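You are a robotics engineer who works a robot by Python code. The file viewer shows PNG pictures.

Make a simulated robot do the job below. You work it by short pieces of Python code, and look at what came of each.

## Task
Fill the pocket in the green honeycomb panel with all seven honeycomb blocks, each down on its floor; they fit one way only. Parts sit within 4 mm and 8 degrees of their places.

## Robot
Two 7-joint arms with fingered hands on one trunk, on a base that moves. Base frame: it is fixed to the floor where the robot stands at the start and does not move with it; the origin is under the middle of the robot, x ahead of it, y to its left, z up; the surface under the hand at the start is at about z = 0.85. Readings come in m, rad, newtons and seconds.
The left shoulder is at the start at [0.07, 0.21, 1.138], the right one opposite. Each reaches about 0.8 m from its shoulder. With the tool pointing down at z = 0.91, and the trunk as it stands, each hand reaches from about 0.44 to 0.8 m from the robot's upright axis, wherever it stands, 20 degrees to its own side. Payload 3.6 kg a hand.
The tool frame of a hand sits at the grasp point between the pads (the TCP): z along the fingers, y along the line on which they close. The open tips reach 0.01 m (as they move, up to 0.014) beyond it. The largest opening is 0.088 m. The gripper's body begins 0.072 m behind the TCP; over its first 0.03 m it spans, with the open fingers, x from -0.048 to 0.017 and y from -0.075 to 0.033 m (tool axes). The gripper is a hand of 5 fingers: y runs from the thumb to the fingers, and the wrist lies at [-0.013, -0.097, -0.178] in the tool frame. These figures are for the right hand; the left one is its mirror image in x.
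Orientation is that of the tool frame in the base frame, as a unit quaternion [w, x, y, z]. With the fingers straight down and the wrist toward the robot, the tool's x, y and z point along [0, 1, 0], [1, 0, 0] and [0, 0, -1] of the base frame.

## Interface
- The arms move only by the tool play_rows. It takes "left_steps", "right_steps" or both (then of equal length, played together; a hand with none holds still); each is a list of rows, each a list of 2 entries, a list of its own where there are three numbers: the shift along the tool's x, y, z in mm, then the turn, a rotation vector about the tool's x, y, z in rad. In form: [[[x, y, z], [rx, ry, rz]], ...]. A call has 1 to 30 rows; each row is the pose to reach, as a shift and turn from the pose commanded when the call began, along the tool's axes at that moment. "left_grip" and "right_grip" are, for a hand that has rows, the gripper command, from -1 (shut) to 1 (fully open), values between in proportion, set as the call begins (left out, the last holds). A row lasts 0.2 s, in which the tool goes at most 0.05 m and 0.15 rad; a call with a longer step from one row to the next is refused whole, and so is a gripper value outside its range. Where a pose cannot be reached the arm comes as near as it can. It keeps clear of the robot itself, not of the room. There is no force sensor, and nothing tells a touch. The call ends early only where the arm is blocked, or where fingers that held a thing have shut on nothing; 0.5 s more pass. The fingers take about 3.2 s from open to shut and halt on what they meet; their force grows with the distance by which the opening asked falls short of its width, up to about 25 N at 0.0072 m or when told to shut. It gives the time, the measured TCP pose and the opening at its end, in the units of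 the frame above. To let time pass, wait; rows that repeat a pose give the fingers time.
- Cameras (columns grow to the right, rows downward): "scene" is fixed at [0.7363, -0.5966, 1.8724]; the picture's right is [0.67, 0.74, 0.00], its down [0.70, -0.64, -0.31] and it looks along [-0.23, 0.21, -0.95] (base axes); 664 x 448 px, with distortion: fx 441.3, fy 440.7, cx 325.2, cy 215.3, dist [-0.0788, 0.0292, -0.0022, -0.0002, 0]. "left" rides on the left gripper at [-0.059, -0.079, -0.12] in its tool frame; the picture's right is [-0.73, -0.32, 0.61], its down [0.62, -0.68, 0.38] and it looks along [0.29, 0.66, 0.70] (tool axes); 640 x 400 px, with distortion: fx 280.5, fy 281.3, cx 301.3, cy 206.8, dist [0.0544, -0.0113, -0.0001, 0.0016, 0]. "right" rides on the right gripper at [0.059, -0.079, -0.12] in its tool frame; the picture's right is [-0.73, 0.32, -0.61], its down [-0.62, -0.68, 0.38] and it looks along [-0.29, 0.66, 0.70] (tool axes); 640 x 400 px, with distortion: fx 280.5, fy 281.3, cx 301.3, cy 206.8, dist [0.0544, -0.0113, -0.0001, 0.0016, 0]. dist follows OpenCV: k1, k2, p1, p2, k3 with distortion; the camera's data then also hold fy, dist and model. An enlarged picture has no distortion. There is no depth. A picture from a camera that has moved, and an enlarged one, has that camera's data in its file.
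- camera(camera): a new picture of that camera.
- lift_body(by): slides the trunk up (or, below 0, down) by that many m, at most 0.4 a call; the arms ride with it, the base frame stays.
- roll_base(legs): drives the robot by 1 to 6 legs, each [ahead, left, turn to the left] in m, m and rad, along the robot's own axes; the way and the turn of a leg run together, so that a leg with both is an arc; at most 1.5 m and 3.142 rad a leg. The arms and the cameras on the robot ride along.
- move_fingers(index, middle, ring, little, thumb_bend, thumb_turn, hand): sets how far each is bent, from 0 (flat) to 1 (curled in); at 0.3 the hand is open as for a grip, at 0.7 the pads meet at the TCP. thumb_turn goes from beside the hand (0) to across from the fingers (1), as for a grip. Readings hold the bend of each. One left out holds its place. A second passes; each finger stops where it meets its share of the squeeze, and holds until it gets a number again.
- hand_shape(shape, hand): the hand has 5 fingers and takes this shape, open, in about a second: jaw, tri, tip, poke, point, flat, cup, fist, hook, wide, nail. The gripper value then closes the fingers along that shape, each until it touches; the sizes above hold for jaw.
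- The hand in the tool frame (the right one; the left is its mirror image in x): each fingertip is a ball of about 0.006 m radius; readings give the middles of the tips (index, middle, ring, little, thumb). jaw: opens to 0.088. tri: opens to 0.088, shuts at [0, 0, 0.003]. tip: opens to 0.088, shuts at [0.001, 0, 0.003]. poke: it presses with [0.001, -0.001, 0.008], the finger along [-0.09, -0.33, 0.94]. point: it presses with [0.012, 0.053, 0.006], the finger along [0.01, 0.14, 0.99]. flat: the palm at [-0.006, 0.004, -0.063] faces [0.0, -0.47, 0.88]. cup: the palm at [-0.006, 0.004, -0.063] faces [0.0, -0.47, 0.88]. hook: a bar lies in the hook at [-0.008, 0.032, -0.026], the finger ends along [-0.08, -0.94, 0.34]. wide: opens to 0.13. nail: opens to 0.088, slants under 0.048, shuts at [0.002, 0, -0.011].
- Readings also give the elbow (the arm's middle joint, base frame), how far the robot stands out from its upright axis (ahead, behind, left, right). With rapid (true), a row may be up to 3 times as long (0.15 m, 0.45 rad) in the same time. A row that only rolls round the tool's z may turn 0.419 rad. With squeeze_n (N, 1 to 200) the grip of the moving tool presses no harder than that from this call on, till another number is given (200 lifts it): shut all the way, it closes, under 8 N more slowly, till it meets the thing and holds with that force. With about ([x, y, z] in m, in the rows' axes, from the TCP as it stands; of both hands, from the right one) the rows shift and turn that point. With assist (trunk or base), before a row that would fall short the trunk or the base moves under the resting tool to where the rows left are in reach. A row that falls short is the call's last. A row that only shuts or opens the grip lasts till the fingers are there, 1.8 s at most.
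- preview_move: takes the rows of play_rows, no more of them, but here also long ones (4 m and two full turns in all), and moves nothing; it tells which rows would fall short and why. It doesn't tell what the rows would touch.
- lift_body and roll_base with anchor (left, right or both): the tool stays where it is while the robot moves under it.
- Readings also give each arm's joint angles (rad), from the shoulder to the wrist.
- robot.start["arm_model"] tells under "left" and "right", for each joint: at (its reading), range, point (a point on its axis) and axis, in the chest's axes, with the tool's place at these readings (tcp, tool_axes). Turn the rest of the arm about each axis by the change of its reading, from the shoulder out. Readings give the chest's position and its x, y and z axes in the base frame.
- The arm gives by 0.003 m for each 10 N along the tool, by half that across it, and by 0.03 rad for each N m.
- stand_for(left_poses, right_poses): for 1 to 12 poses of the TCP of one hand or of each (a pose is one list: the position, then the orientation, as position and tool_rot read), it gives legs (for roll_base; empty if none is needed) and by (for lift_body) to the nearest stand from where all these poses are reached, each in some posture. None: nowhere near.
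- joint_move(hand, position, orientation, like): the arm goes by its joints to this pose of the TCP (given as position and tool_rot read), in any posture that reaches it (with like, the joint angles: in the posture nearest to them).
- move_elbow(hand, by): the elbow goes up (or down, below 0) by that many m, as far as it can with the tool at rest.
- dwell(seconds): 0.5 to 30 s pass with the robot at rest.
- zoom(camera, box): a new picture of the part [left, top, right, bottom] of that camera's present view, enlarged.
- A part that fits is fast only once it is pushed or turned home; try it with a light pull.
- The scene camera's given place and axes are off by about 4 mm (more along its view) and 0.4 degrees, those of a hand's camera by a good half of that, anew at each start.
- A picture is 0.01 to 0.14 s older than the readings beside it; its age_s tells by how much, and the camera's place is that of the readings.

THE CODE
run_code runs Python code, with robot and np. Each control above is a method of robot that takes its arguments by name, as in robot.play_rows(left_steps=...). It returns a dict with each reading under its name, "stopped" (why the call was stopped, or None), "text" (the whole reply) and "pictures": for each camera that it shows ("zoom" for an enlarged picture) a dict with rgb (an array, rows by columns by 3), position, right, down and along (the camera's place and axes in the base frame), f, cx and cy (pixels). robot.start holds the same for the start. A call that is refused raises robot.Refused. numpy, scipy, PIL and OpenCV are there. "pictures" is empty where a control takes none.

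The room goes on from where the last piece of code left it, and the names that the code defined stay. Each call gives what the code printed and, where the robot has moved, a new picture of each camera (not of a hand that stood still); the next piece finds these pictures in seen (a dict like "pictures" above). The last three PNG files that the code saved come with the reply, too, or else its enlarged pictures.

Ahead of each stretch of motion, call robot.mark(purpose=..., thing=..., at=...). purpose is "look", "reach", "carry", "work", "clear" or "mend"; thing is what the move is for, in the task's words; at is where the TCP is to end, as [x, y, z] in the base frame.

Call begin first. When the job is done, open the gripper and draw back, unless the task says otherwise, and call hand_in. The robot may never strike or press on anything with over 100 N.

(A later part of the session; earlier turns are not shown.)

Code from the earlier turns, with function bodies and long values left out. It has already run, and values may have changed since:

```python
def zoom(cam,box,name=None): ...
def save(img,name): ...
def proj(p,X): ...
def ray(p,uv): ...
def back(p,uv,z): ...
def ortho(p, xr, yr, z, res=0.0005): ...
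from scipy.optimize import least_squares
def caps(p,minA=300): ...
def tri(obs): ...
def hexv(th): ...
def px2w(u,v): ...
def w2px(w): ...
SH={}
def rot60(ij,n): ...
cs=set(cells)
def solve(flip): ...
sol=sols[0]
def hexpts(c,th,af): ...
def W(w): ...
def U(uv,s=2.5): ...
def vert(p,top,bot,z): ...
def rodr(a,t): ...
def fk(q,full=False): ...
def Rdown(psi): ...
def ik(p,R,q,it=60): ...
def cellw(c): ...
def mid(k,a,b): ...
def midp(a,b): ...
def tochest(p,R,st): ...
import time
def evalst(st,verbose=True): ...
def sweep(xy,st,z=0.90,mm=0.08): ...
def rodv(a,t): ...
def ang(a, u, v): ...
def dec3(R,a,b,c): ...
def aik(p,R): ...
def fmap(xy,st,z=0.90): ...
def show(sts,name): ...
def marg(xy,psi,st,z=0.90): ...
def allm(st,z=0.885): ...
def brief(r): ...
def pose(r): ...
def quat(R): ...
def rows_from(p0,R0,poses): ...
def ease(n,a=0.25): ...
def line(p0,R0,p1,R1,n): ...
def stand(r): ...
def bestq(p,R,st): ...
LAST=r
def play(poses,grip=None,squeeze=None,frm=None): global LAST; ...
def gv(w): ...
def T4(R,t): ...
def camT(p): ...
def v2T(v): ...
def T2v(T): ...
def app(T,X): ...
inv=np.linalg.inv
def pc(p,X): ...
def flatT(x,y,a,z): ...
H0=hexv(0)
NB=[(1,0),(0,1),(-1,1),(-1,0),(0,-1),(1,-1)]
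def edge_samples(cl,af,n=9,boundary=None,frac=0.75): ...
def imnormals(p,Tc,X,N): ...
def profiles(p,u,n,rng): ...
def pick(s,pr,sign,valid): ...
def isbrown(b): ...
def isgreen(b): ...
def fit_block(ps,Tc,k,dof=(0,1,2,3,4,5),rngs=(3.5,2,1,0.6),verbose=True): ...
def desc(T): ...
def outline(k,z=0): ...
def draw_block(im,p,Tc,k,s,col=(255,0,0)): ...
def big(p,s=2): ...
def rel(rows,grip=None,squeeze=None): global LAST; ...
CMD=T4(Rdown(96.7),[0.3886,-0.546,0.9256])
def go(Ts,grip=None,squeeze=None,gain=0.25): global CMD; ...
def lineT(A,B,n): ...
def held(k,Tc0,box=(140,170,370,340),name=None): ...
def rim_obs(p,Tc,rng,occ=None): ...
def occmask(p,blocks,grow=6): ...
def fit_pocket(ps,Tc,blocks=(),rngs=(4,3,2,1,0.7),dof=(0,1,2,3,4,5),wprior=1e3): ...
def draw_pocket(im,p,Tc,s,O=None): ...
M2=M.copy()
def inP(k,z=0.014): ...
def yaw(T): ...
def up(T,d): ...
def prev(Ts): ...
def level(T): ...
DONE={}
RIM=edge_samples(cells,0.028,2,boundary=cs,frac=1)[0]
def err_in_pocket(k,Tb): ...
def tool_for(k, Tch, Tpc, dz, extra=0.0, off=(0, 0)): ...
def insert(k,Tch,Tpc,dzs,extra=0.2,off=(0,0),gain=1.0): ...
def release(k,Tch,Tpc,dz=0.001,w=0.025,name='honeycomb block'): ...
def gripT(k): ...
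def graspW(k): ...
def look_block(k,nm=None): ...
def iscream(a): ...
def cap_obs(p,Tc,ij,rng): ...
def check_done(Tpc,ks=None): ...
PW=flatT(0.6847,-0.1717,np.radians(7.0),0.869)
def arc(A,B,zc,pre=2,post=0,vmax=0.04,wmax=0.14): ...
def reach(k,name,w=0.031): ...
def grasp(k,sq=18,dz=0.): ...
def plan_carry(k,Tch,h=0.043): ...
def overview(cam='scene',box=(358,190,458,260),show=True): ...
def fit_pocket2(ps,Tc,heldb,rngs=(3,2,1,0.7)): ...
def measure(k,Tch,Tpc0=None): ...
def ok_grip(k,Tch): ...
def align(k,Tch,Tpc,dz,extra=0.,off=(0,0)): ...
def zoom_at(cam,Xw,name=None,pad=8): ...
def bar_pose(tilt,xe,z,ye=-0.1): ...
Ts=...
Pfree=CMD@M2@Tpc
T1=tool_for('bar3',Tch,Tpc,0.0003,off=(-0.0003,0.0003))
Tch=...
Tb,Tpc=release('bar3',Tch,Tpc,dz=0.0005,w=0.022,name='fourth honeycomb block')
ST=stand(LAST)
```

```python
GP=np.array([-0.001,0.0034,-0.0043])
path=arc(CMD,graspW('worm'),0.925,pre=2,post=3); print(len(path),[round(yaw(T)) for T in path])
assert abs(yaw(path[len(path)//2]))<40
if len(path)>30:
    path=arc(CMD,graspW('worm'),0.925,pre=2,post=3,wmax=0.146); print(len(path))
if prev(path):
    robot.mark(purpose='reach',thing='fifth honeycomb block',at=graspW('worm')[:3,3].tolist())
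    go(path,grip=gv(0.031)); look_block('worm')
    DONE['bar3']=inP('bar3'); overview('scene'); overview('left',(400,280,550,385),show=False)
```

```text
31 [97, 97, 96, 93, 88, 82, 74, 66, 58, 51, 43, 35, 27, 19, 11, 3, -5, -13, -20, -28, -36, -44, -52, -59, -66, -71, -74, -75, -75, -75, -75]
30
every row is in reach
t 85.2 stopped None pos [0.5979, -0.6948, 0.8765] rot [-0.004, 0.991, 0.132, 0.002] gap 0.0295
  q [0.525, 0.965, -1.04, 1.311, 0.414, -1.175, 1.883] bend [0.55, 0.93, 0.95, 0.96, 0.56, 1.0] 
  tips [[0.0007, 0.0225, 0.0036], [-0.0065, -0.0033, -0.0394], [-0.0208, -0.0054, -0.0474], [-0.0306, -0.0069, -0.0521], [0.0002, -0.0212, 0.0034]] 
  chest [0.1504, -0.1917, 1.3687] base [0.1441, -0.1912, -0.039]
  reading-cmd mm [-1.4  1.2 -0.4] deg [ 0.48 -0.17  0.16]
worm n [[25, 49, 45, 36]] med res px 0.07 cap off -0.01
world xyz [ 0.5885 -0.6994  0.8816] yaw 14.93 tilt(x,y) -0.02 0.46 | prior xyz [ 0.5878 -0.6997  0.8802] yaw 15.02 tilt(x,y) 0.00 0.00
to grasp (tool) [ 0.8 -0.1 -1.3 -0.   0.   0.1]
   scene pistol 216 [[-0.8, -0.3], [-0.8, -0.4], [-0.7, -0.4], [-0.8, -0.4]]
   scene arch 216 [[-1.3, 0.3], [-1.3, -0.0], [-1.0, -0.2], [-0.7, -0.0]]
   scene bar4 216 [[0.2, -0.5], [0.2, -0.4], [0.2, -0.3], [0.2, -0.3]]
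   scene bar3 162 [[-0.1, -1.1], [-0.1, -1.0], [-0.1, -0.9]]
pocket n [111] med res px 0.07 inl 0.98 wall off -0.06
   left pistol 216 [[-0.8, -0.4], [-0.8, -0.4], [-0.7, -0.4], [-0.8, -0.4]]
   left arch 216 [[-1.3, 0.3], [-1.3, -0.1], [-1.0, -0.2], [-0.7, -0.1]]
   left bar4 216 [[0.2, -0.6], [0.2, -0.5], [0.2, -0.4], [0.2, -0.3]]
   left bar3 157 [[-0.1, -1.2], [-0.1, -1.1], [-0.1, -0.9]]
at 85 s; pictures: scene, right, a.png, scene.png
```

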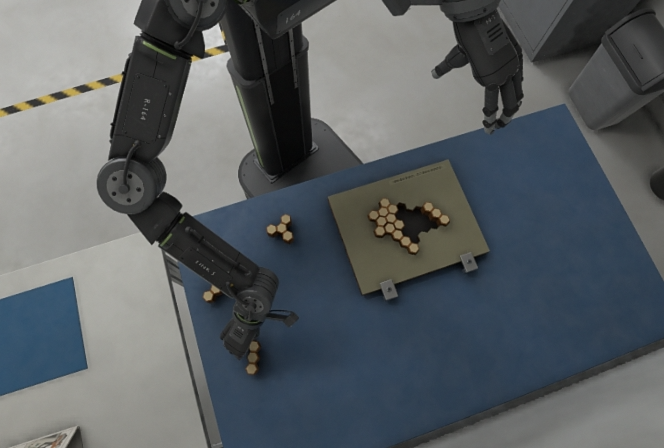

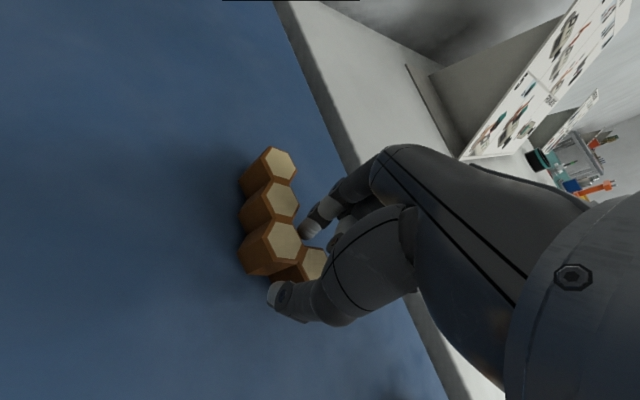

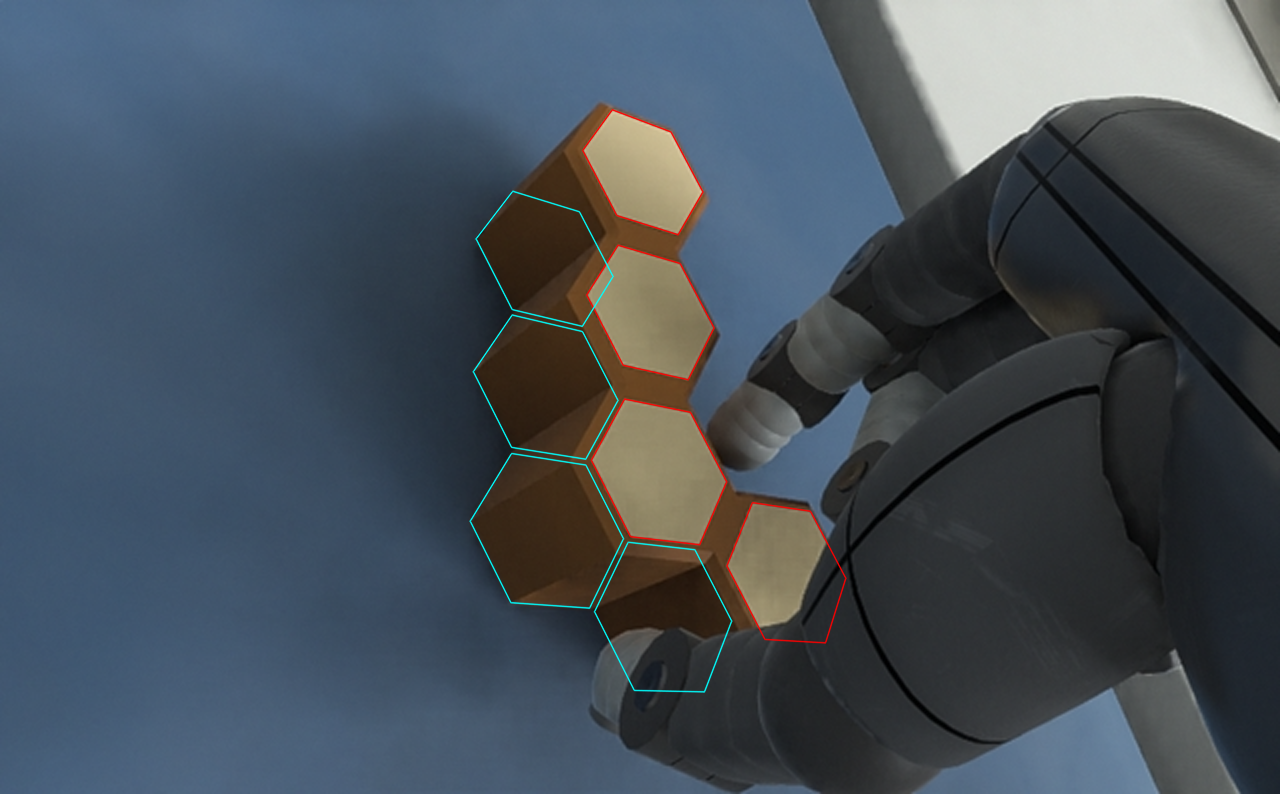

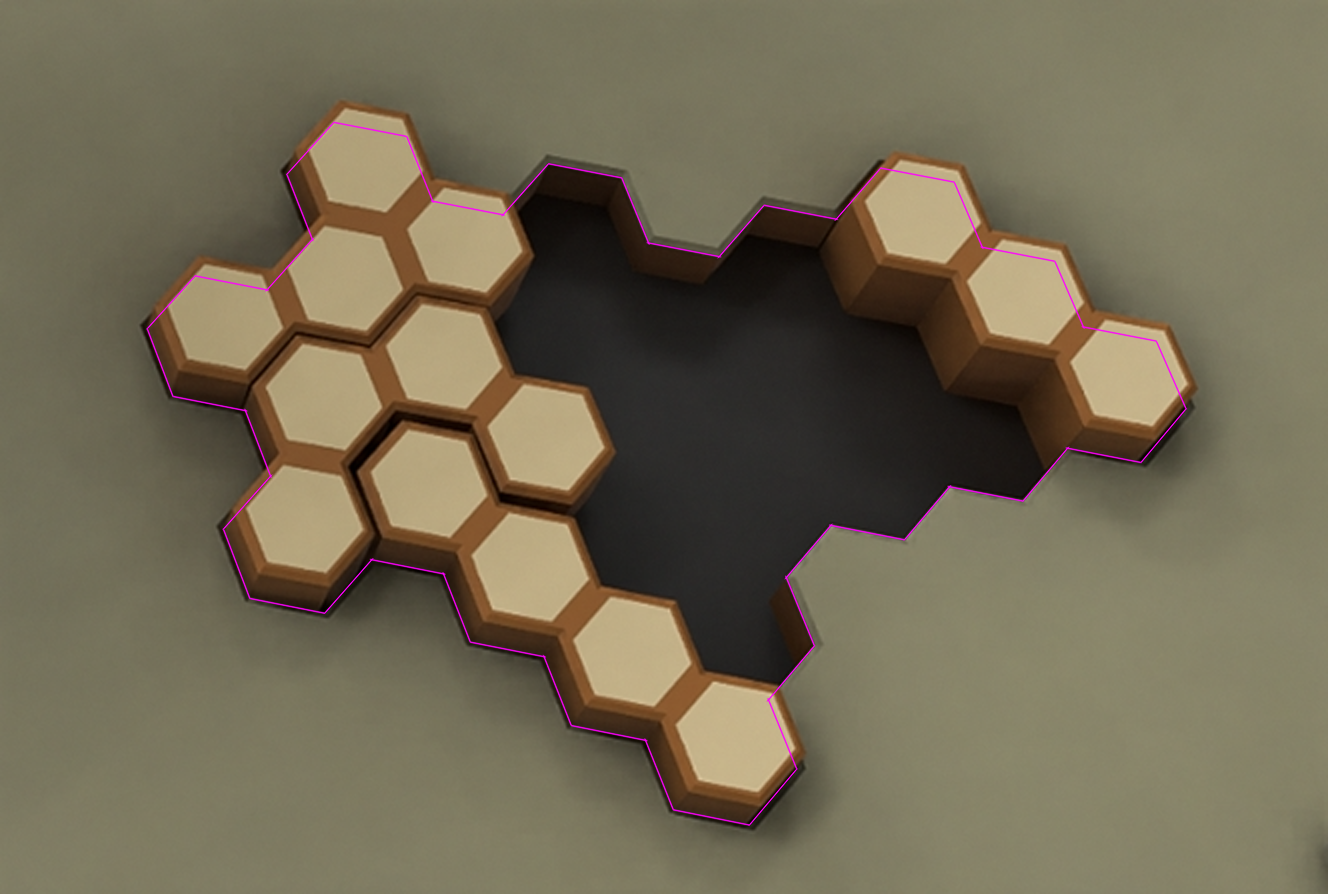

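```python
from scipy.optimize import linprog
def clear_rows(k):
    own=[tuple(c) for c in sol[k][0]]; cen=np.mean(np.array(own)@H0,0); rows=[]
    who={tuple(c):j for j in DONE if j!=k for c in sol[j][0]}
    for c in own:
        for d in range(6):
            nb=(c[0]+NB[d][0],c[1]+NB[d][1]); n=np.array([np.cos(d*np.pi/3),np.sin(d*np.pi/3)]); t=np.array([-n[1],n[0]])
            if nb in own or (nb in cs and nb not in who): continue
            for s in (-0.0066,0.0066):
                x=np.array(c)@H0+n*0.012+t*s
                if nb in who: j=who[nb]; g=0.001+(app(DONE[j]@inv(inP(j)),np.r_[x,0.014])[:2]-x)@n
                else: j='rim'; g=0.00075
                rows.append((j,c,d,x,n,g))
    return rows,cen
def best_off(k,wr=1.3):
    rows,cen=clear_rows(k); A=[[*n,np.cross(np.r_[x-cen,0],np.r_[n,0])[2],wr if j=='rim' else 1] for j,c,d,x,n,g in rows]
    r=linprog([0,0,0,-1],A_ub=A,b_ub=[r[5] for r in rows],bounds=[(-0.0012,0.0012)]*2+[(-0.01,0.01),(None,None)])
    print(k,'best off mm',np.round(r.x[:2]*1e3,2),'deg',np.degrees(r.x[2]).round(2),'clear',round(r.x[3]*1e3,2))
    return flatT(*(cen+r.x[:2]),r.x[2],0)@flatT(*(-cen),0,0)
def gaps(k,Tb,zrel=-0.0305):
    rows,cen=clear_rows(k); D=Tb@inv(inP(k)); out=[]
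    for j,c,d,x,n,g in rows:
        X=app(D,np.r_[x,0.014+zrel]); out.append((round(float(g-(X[:2]-x)@n)*1e3,2),j,c,d*60,round(float(X[2])*1e3,1)))
    out.sort(); seen_=set(); o=[]
    for a in out:
        if a[1:4] not in seen_: seen_.add(a[1:4]); o.append(a)
    print(' tightest',o[:5])
OFF={}
def tool_for(k,Tch,Tpc,dz,extra=0.,off=(0,0)):
    Tb=M2@Tch
    if extra: Tb=v2T(np.array([0,0,0.002,0,0,0]))@v2T(np.array([0,0,0,0,-np.radians(extra),0]))@v2T(np.array([0,0,-0.002,0,0,0]))@Tb
    Tt=OFF.get(k,np.eye(4))@inP(k,0.014+dz); Tt[:2,3]+=off
    return CMD@M2@Tpc@Tt@inv(Tb)
OFF['worm']=best_off('worm'); gaps('worm',OFF['worm']@inP('worm'))
Tch=grasp('worm',sq=18,dz=-0.0008); Tp,path=plan_carry('worm',Tch,h=0.046)
```

```text
worm best off mm [-0.64 -0.65] deg -0.0 clear 0.39
 tightest [(0.39, 'bar3', (0, -1), 120, -16.5), (0.39, 'bar4', (1, -4), 240, -16.5), (0.51, 'rim', (0, -2), 300, -16.5), (0.51, 'rim', (0, -1), 300, -16.5), (1.05, 'bar3', (0, -1), 60, -16.5)]
t 86.5 stopped None pos [0.5987, -0.6954, 0.8777] rot [-0.004, 0.992, 0.128, 0.001] gap 0.0096
  q [0.529, 0.962, -1.037, 1.307, 0.417, -1.183, 1.885] bend [0.67, 0.95, 0.97, 0.98, 0.64, 1.0] 
  tips [[0.0006, 0.0082, 0.0034], [-0.007, -0.0033, -0.0409], [-0.0203, -0.0057, -0.0484], [-0.0304, -0.0059, -0.0537], [0.0002, -0.0129, 0.0021]] 
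  chest [0.1505, -0.1918, 1.3686] base [0.1441, -0.1912, -0.039]
  reading-cmd mm [-1.3  0.3  0.3] deg [ 0.47 -0.05 -0.23]
worm n [[18, 45, 45, 21]] med res px 0.08 cap off -0.02
neck in tool [-1.1047  1.3633 -5.7263] xyz [-0.0131  0.0018 -0.0058] yaw -1.88 tilt(x,y) 0.27 0.24
20 35.12304626113905
every row is in reach
at 86 s; pictures: scene, right, a.png
```

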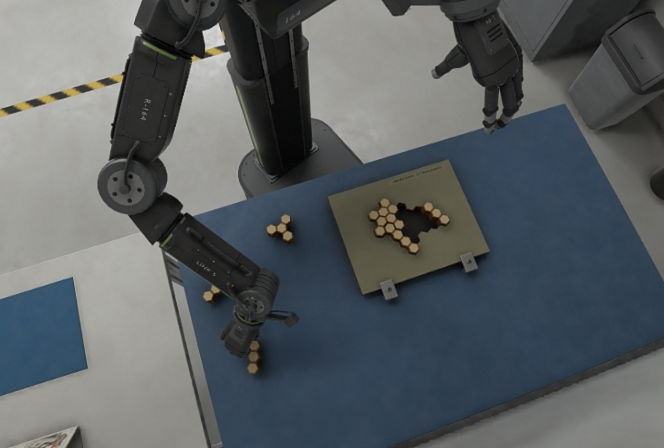

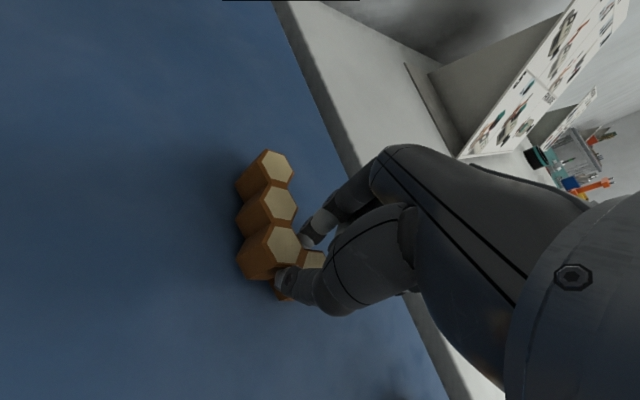

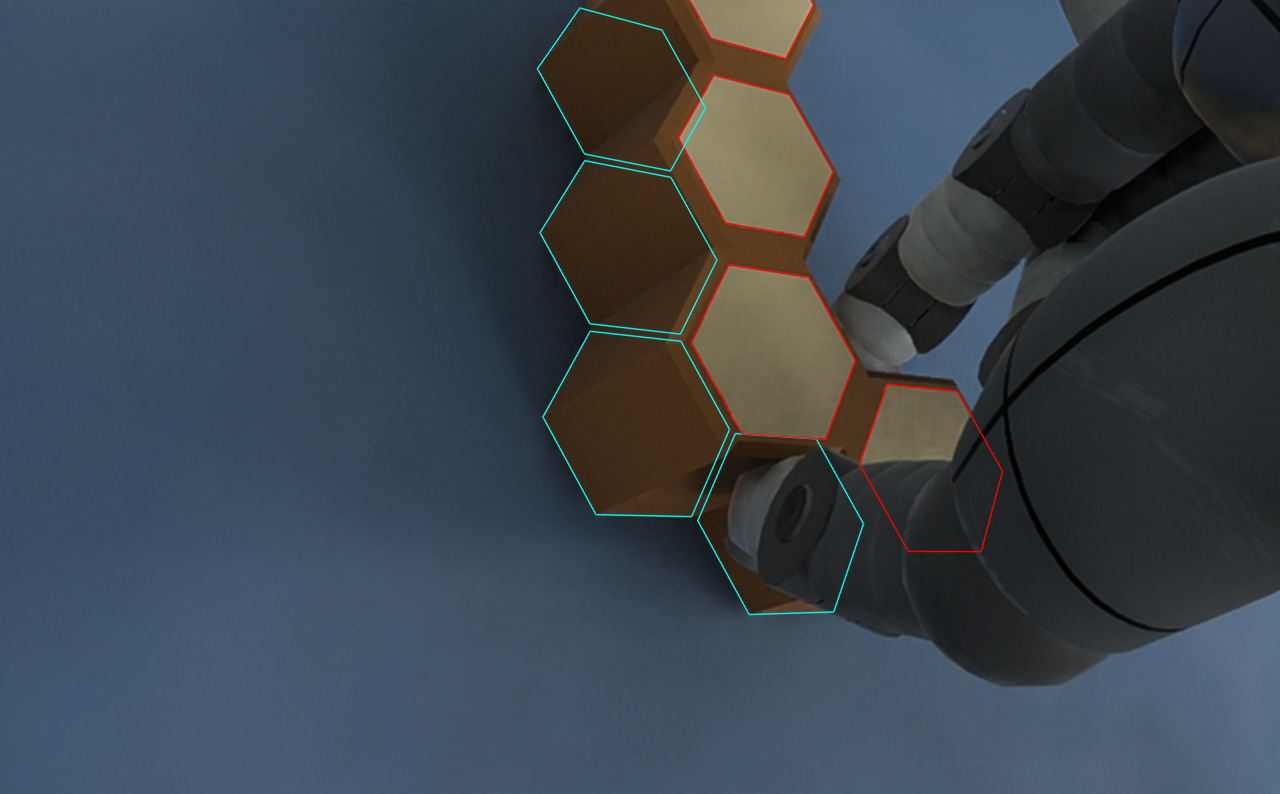

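```python
held.__defaults__=((130,135,400,325),None)
robot.mark(purpose='carry',thing='fifth honeycomb block',at=Tp[:3,3].tolist())
go(path)
Tch,Tpc=measure('worm',Tch); gaps('worm',inv(Tpc)@Tch)
```

```text
t 90.9 stopped None pos [0.6665, -0.246, 0.9261] rot [0.0, 0.461, 0.887, 0.004] gap 0.0081
  q [0.899, 0.517, -1.482, 1.529, 0.618, -0.73, 0.618] bend [0.67, 1.0, 1.0, 1.0, 0.64, 1.0] 
  tips [[0.0006, 0.0082, 0.0034], [-0.0069, -0.0019, -0.0496], [-0.021, -0.0045, -0.0551], [-0.0304, -0.0038, -0.0584], [0.0005, -0.0114, 0.0022]] 
  chest [0.1509, -0.1896, 1.3665] base [0.1441, -0.1912, -0.039]
  reading-cmd mm [1.6 0.6 1.8] deg [ 0.04 -0.17 -0.05]
worm n [[18, 44, 45, 36]] med res px 0.12 cap off 0.01
neck in tool [-0.8216  2.0332 -5.3798] xyz [-0.0128  0.0025 -0.0057] yaw -2.21 tilt(x,y) 1.60 1.31
pocket n [511, 197] med res px 0.08 inl 1.00
pocket world (cmd) xyz [ 0.6842 -0.1714  0.8696] yaw 6.95 tilt(x,y) 0.28 0.04
 top err mm [[0.7, 0.2, 45.2], [0.6, 0.1, 44.6], [0.5, 0.2, 44.0], [0.4, 0.2, 43.4]]
 bottom err mm [[0.7, -0.8, 45.2], [0.6, -0.8, 44.6], [0.5, -0.8, 44.0], [0.3, -0.7, 43.4]]  rot deg [-1.67  0.04  0.36]
 tightest [(-0.16, 'rim', (0, -2), 300, 27.9), (-0.04, 'rim', (0, -1), 300, 27.3), (-0.02, 'rim', (1, -4), 0, 28.9), (0.11, 'rim', (0, -3), 0, 28.3), (0.24, 'rim', (0, -2), 0, 27.7)]
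at 91 s; pictures: scene, right, a.png
```

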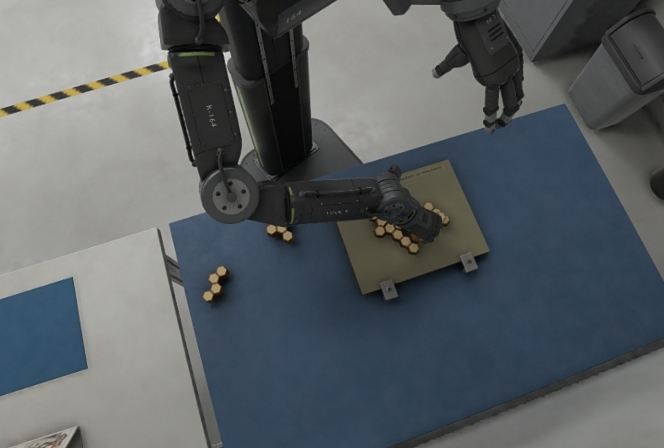

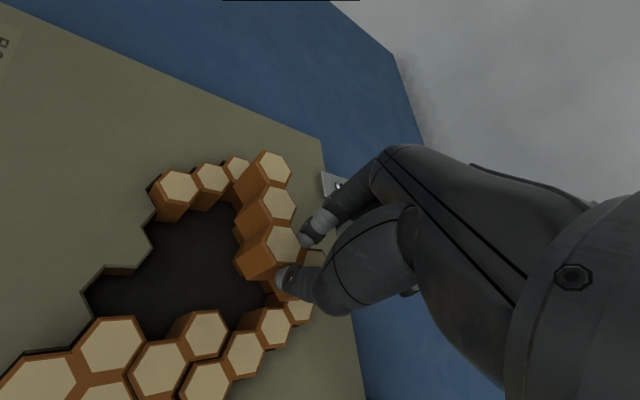

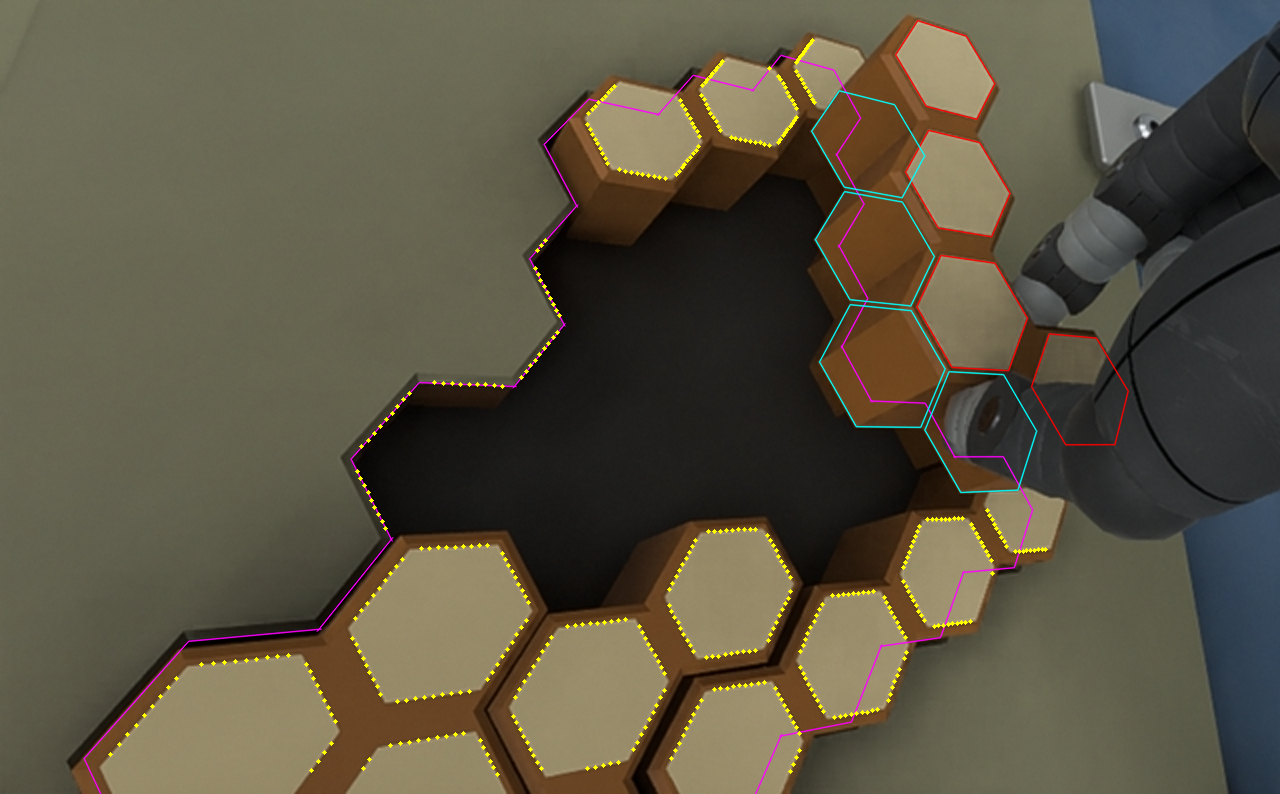

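```python
Tch,Tpc=align('worm',Tch,Tpc,0.0325,off=(0.0004,0)); gaps('worm',inv(Tpc)@Tch)
```

```text
every row is in reach
t 92.0 stopped None pos [0.6637, -0.2483, 0.9136] rot [-0.009, 0.464, 0.886, 0.017] gap 0.0082
  q [0.874, 0.515, -1.478, 1.494, 0.623, -0.672, 0.607] bend [0.67, 1.0, 1.0, 1.0, 0.63, 1.0] 
  tips [[0.0006, 0.0082, 0.0034], [-0.0069, -0.0019, -0.0496], [-0.021, -0.0045, -0.0551], [-0.0304, -0.0038, -0.0584], [0.0015, -0.0123, 0.0022]] 
  chest [0.1509, -0.1896, 1.3665] base [0.1441, -0.1912, -0.039]
  reading-cmd mm [-0.3 -0.9  1.7] deg [ 0.18 -0.1  -0.04]
worm n [[17, 45, 45, 36]] med res px 0.08 cap off 0.01
neck in tool [-0.1627  1.8873 -5.3776] xyz [-0.0122  0.0015 -0.0056] yaw 1.94 tilt(x,y) 1.11 1.29
pocket n [498, 209] med res px 0.07 inl 1.00
pocket world (cmd) xyz [ 0.685  -0.1713  0.8694] yaw 6.77 tilt(x,y) 0.18 0.06
 top err mm [[-1.9, -0.6, 32.7], [-0.4, 0.2, 32.9], [1.0, -0.7, 33.0], [2.4, -1.5, 33.1]]
 bottom err mm [[-2.1, -0.3, 32.7], [-0.6, 0.5, 32.9], [0.8, -0.4, 33.0], [2.2, -1.3, 33.1]]  rot deg [ 0.46  0.32 -3.96]
 tightest [(-1.91, 'rim', (0, -1), 0, 16.6), (-1.91, 'rim', (0, -1), 300, 16.5), (-0.5, 'rim', (0, -2), 0, 16.5), (-0.44, 'rim', (0, -2), 300, 16.4), (-0.39, 'bar4', (1, -4), 240, 16.1)]
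at 92 s; pictures: scene, right, a.png
```

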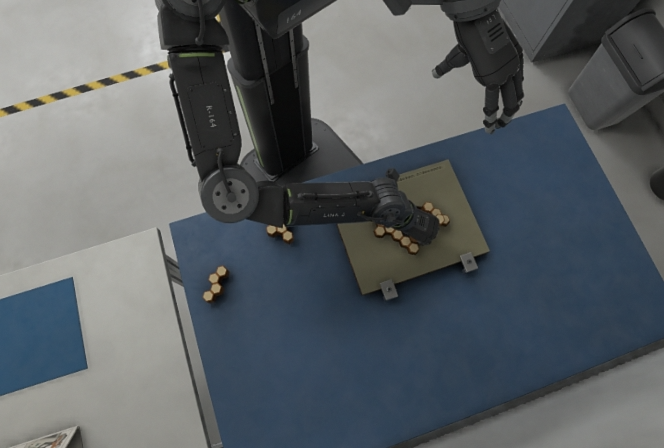

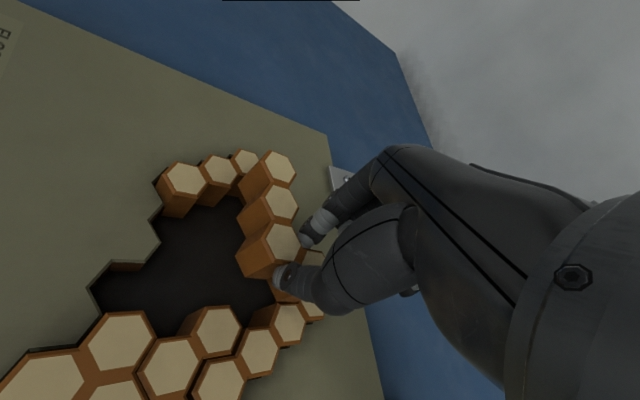

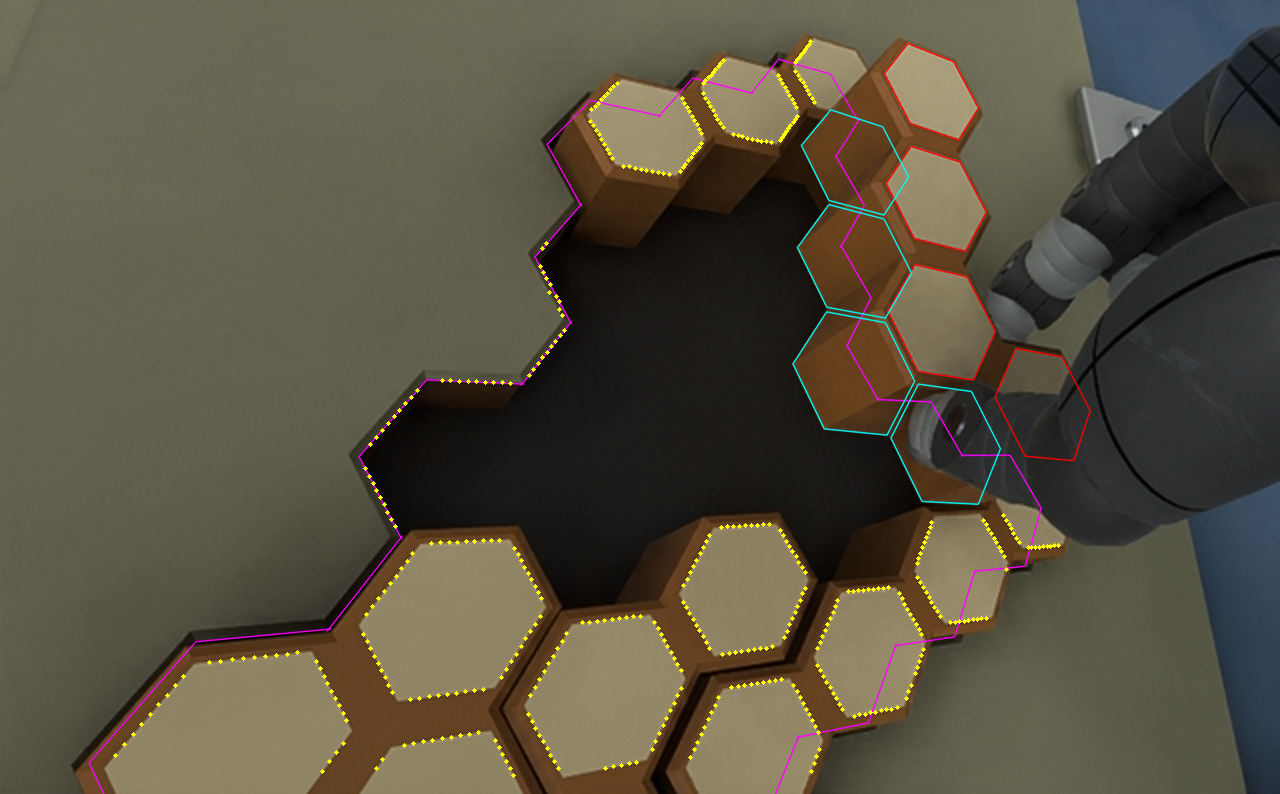

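```python
for i in range(5):
    time.sleep(0.3)
    r=robot.camera(camera='right'); p,T=held('worm',Tch); print({k:v for k,v in r.items() if k in ('time','right_finger_gap')},r['text'][:80],p['age_s'])
p=zoom('right',[250,205,350,305]); save(big(p,2),'a.png')
```

```text
worm n [[17, 45, 45, 36]] med res px 0.08 cap off 0.01
neck in tool [-0.1573  1.8774 -5.3881] xyz [-0.0121  0.0015 -0.0056] yaw 1.95 tilt(x,y) 1.11 1.30
{} taken 0.042
worm n [[17, 45, 45, 36]] med res px 0.08 cap off 0.01
neck in tool [-0.1569  1.8742 -5.3906] xyz [-0.0121  0.0015 -0.0056] yaw 1.95 tilt(x,y) 1.11 1.30
{} taken 0.042
worm n [[17, 45, 45, 36]] med res px 0.08 cap off 0.01
neck in tool [-0.1609  1.8824 -5.3802] xyz [-0.0122  0.0015 -0.0056] yaw 1.95 tilt(x,y) 1.10 1.30
{} taken 0.042
worm n [[17, 45, 45, 36]] med res px 0.08 cap off 0.01
neck in tool [-0.1547  1.872  -5.3915] xyz [-0.0121  0.0015 -0.0056] yaw 1.95 tilt(x,y) 1.10 1.30
{} taken 0.042
worm n [[17, 45, 45, 36]] med res px 0.08 cap off 0.01
neck in tool [-0.156   1.8758 -5.3901] xyz [-0.0121  0.0015 -0.0056] yaw 1.95 tilt(x,y) 1.11 1.30
{} taken 0.042
at 92 s; pictures: a.png
```

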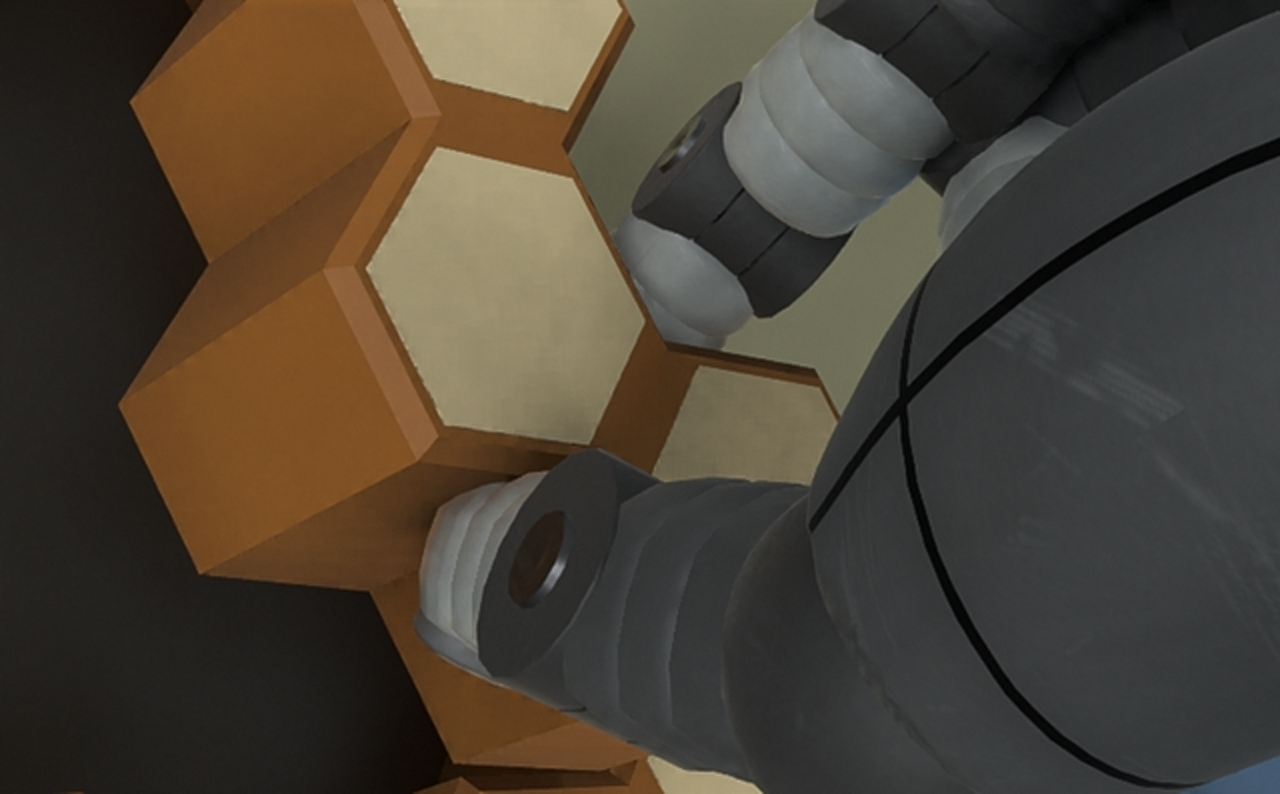

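```python
Tch,Tpc=insert('worm',Tch,Tpc,[0.0325,0.032,0.030,0.0265],extra=0,off=(0.0004,0)); gaps('worm',inv(Tpc)@Tch)
```

```text
t 93.2 stopped None pos [0.6662, -0.249, 0.9077] rot [-0.006, 0.434, 0.901, 0.016] gap 0.0082
  q [0.897, 0.511, -1.513, 1.456, 0.7, -0.614, 0.508] bend [0.67, 1.0, 1.0, 1.0, 0.63, 1.0] 
  tips [[0.0006, 0.0082, 0.0034], [-0.0069, -0.0019, -0.0496], [-0.021, -0.0045, -0.0551], [-0.0304, -0.0038, -0.0584], [0.0015, -0.0123, 0.0022]] 
  chest [0.1509, -0.1897, 1.3665] base [0.1441, -0.1912, -0.039]
  reading-cmd mm [ 1.2 -1.3  2.1] deg [ 0.33 -0.05 -0.17]
worm n [[17, 45, 45, 36]] med res px 0.09 cap off 0.01
neck in tool [-0.073   1.8329 -5.4397] xyz [-0.0121  0.0013 -0.0057] yaw 2.49 tilt(x,y) 0.98 1.26
pocket n [526, 217] med res px 0.10 inl 1.00
pocket world (cmd) xyz [ 0.6843 -0.1705  0.8686] yaw 6.97 tilt(x,y) 0.05 0.22
 top err mm [[-0.0, -1.7, 27.1], [0.2, -1.5, 27.2], [0.5, -1.7, 27.3], [0.8, -1.8, 27.4]]
 bottom err mm [[-0.1, -1.5, 27.1], [0.2, -1.3, 27.2], [0.4, -1.5, 27.3], [0.7, -1.7, 27.4]]  rot deg [ 0.3   0.16 -0.75]
 tightest [(-1.13, 'rim', (0, -1), 300, 10.8), (-0.85, 'rim', (0, -2), 300, 10.7), (-0.12, 'bar4', (1, -4), 240, 10.5), (-0.03, 'rim', (0, -1), 0, 10.9), (0.24, 'bar4', (1, -4), 300, 10.5)]
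at 93 s; pictures: scene, right, a.png
```

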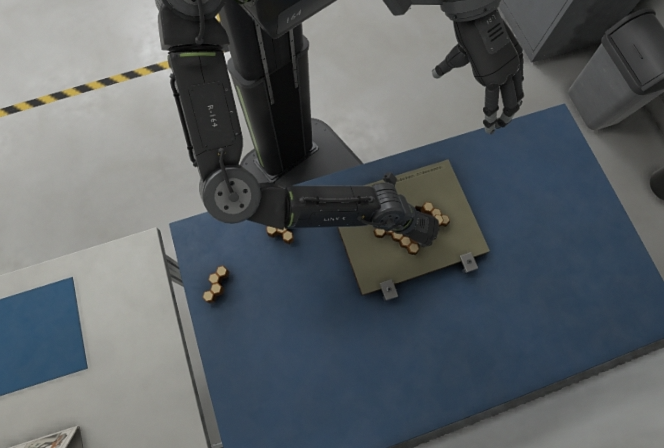

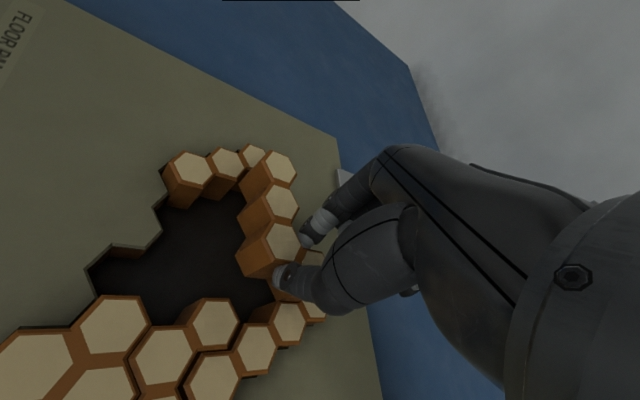

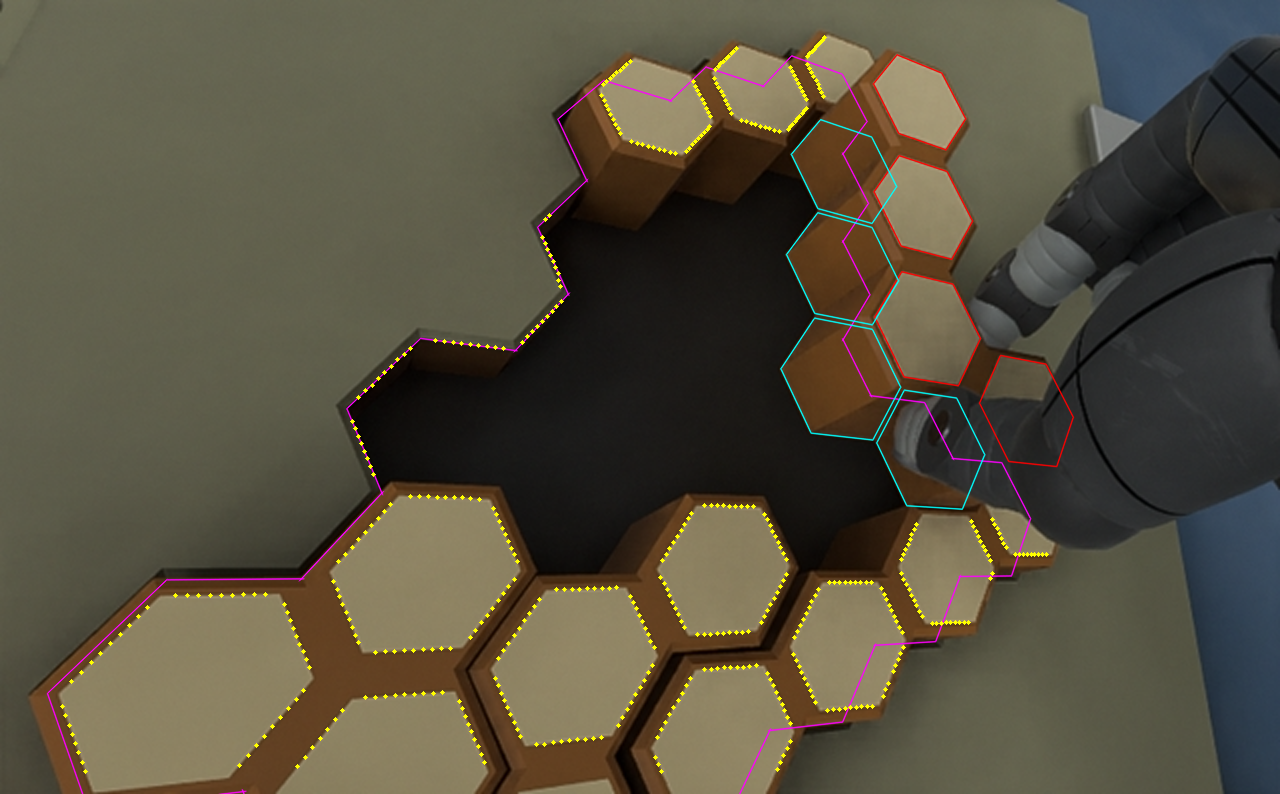

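```python
Tch,Tpc=insert('worm',Tch,Tpc,[0.0255,0.022,0.019],extra=0,off=(0.0,0.0004)); gaps('worm',inv(Tpc)@Tch)
```

```text
t 94.1 stopped None pos [0.665, -0.2464, 0.8999] rot [-0.003, 0.43, 0.903, 0.014] gap 0.0082
  q [0.885, 0.492, -1.518, 1.428, 0.686, -0.599, 0.499] bend [0.67, 1.0, 1.0, 1.0, 0.63, 1.0] 
  tips [[0.0006, 0.0082, 0.0034], [-0.0069, -0.0019, -0.0496], [-0.021, -0.0045, -0.0551], [-0.0304, -0.0038, -0.0584], [0.0012, -0.0119, 0.0017]] 
  chest [0.1509, -0.1897, 1.3665] base [0.1441, -0.1912, -0.039]
  reading-cmd mm [0.9 0.1 2.4] deg [ 0.26 -0.07 -0.4 ]
worm n [[17, 45, 45, 36]] med res px 0.08 cap off -0.00
neck in tool [-0.3255  1.8228 -5.5002] xyz [-0.0123  0.0016 -0.0058] yaw 1.21 tilt(x,y) 1.29 1.14
pocket n [473, 162] med res px 0.21 inl 0.92
pocket world (cmd) xyz [ 0.6835 -0.1722  0.8681] yaw 7.13 tilt(x,y) 0.36 0.56
 top err mm [[0.2, 1.1, 19.0], [-0.2, 0.9, 18.9], [-0.6, 1.1, 19.1], [-1.0, 1.4, 19.3]]
 bottom err mm [[0.6, 1.2, 19.0], [0.2, 1.0, 18.9], [-0.2, 1.2, 19.1], [-0.6, 1.4, 19.3]]  rot deg [ 0.09 -0.62  1.11]
 tightest [(-1.46, 'bar3', (0, -1), 120, 2.8), (-0.79, 'bar3', (0, -1), 60, 2.9), (-0.69, 'rim', (1, -4), 60, 2.7), (0.07, 'rim', (1, -4), 0, 2.7), (0.47, 'rim', (0, -3), 0, 2.6)]
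at 94 s; pictures: scene, right, a.png
```

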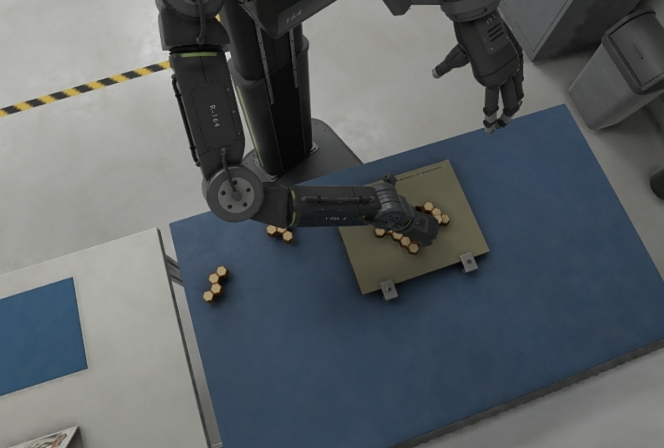

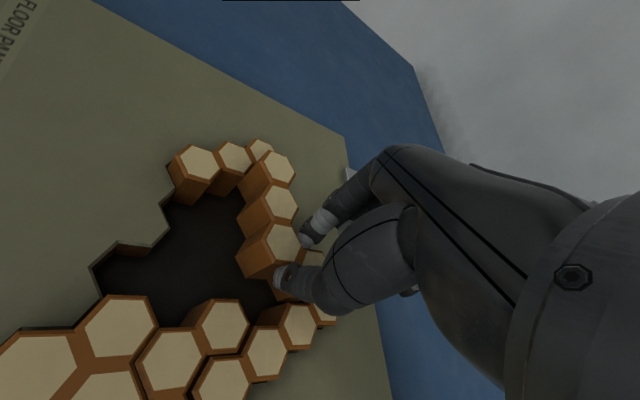

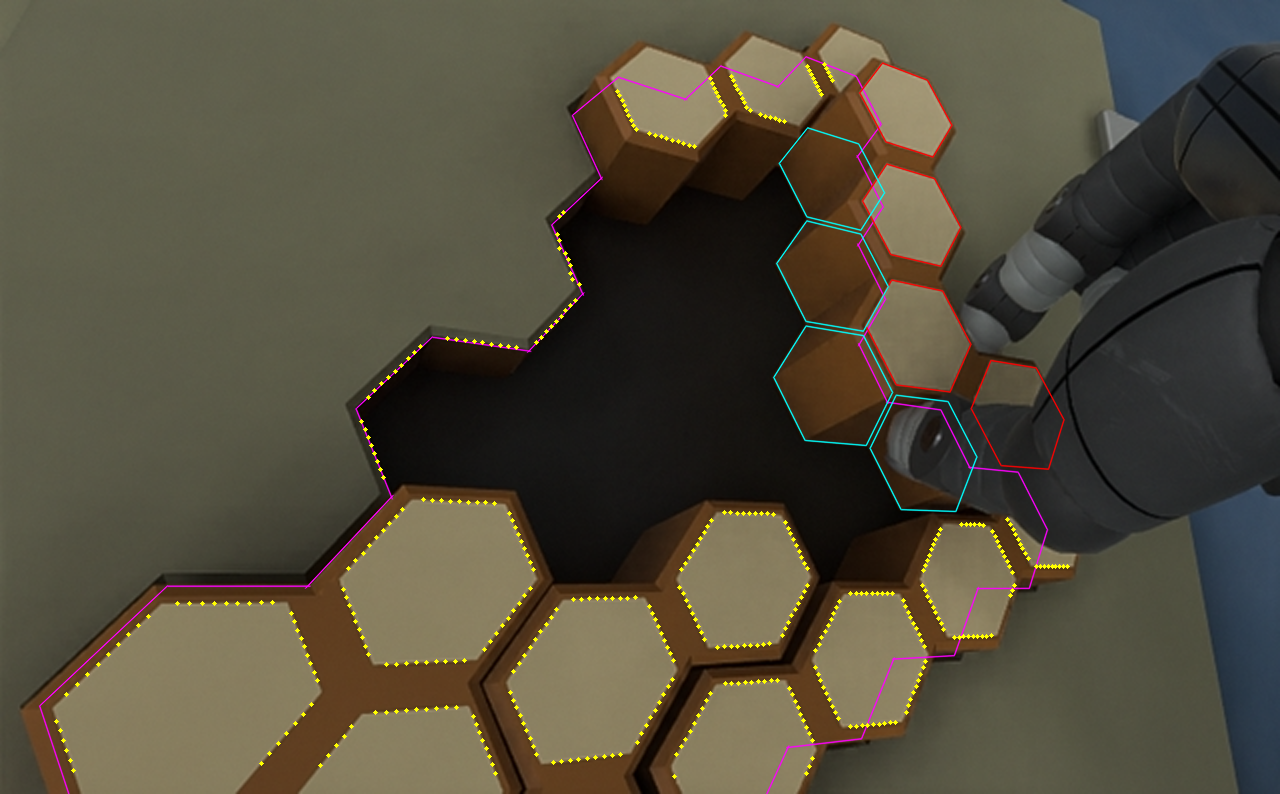

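```python
def measure2(k,Tch,Tpc0,ref=('pistol','arch'),others=True):
    global DONE
    p,Tch=held(k,Tch)
    q=zoom_at('right',np.r_[app(PW,RIM),app(PW,RIM+[0,0,0.014])],pad=10)
    keep=DONE; hb=[(k,Tch)]+[(j,Tpc0@T) for j,T in DONE.items() if j not in ref and j!=k]
    Tpc=Tpc0
    for it,rm in enumerate((2.5,1.5,1,0.7)):
        O=[]
        for pp_ in (q,p):
            dist=app(Tpc,[[-0.06,-0.06,0]])[0,2]; rg=max(2,rm*1e-3*pp_['f']/dist)
            oh=occmask(pp_,[(k,Tch)]); oa=oh|occmask(pp_,[(j,Tpc@T) for j,T in DONE.items()])
            X,N,u,n,I=rim_obs(pp_,Tpc,rg,oa); Xs=[X];us=[u];ns=[n]
            for j in ref:
                X,N,u,n,I=cap_obs(pp_,Tpc@DONE[j],SH[j],rg); ui=np.round(u).astype(int); ok=~oh[ui[:,1],ui[:,0]]
                Xs.append(app(DONE[j],X[ok]));us.append(u[ok]);ns.append(n[ok])
            O.append((pp_,np.concatenate(Xs),None,np.concatenate(us),np.concatenate(ns)))
        df=[0,1,2,5] if it==0 else list(range(6))
        def f(x):
            v=np.zeros(6); v[df]=x; T=Tpc@v2T(v)
            return np.concatenate([((pc(p_,app(T,X))-u)*n).sum(1) for p_,X,N,u,n in O])
        r=least_squares(f,np.zeros(len(df)),loss='soft_l1' if it<2 else 'cauchy',f_scale=1.0 if it<2 else 0.5,x_scale=1e-3)
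        v=np.zeros(6); v[df]=r.x; Tpc=Tpc@v2T(v)
    print('pocket n',[len(o[1]) for o in O],'med res px %.2f'%np.median(np.abs(r.fun)),'inl %.2f'%np.mean(np.abs(r.fun)<1))
    print('pocket world (cmd)',desc(CMD@M2@Tpc)); err_in_pocket(k,inv(Tpc)@Tch)
    if others:
        for j in DONE:
            if j in ref or j==k: continue
            try:
                T,O2=fit_block([q,p],Tpc@DONE[j],j,rngs=(2.5,2,1,0.6),verbose=False)
                if len(O2[0][1])>50: print(j,len(O2[0][1])); err_in_pocket(j,inv(Tpc)@T)
            except Exception as e: print(j,'not seen')
    im=big(q); draw_pocket(im,q,Tpc,2,O[0]); draw_block(im,q,Tch,k,2); save(im,'a.png')
    gaps(k,inv(Tpc)@Tch)
    return Tch,Tpc
Tch,Tpc=measure2('worm',Tch,Tpc)
```

```text
worm n [[17, 45, 45, 36]] med res px 0.08 cap off -0.00
neck in tool [-0.3229  1.8207 -5.5029] xyz [-0.0123  0.0016 -0.0058] yaw 1.22 tilt(x,y) 1.30 1.13
pocket n [271, 73] med res px 0.08 inl 0.99
pocket world (cmd) xyz [ 0.6835 -0.1719  0.8691] yaw 7.21 tilt(x,y) 0.09 0.14
 top err mm [[0.3, 1.2, 18.8], [-0.1, 1.0, 18.6], [-0.5, 1.2, 18.6], [-0.8, 1.4, 18.5]]
 bottom err mm [[0.5, 1.0, 18.8], [0.1, 0.8, 18.6], [-0.3, 1.0, 18.6], [-0.7, 1.2, 18.5]]  rot deg [-0.29 -0.3   1.04]
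bar4 147
 top err mm [[0.2, -0.8, -0.2], [0.2, -0.7, -0.2], [0.2, -0.5, -0.3], [0.2, -0.4, -0.3]]
 bottom err mm [[0.3, -0.7, -0.2], [0.3, -0.5, -0.2], [0.3, -0.4, -0.3], [0.3, -0.3, -0.3]]  rot deg [ 0.22 -0.12 -0.29]
bar3 111
 top err mm [[-0.3, 0.4, -0.8], [-0.3, 0.6, -0.7], [-0.3, 0.8, -0.6]]
 bottom err mm [[-0.2, 0.1, -0.8], [-0.2, 0.3, -0.7], [-0.2, 0.5, -0.6]]  rot deg [-0.43 -0.21  0.48]
 tightest [(-1.3, 'bar3', (0, -1), 120, 1.9), (-0.61, 'bar3', (0, -1), 60, 2.0), (-0.48, 'rim', (1, -4), 60, 2.3), (0.19, 'rim', (1, -4), 0, 2.4), (0.56, 'rim', (0, -3), 0, 2.2)]
at 94 s; pictures: a.png
```

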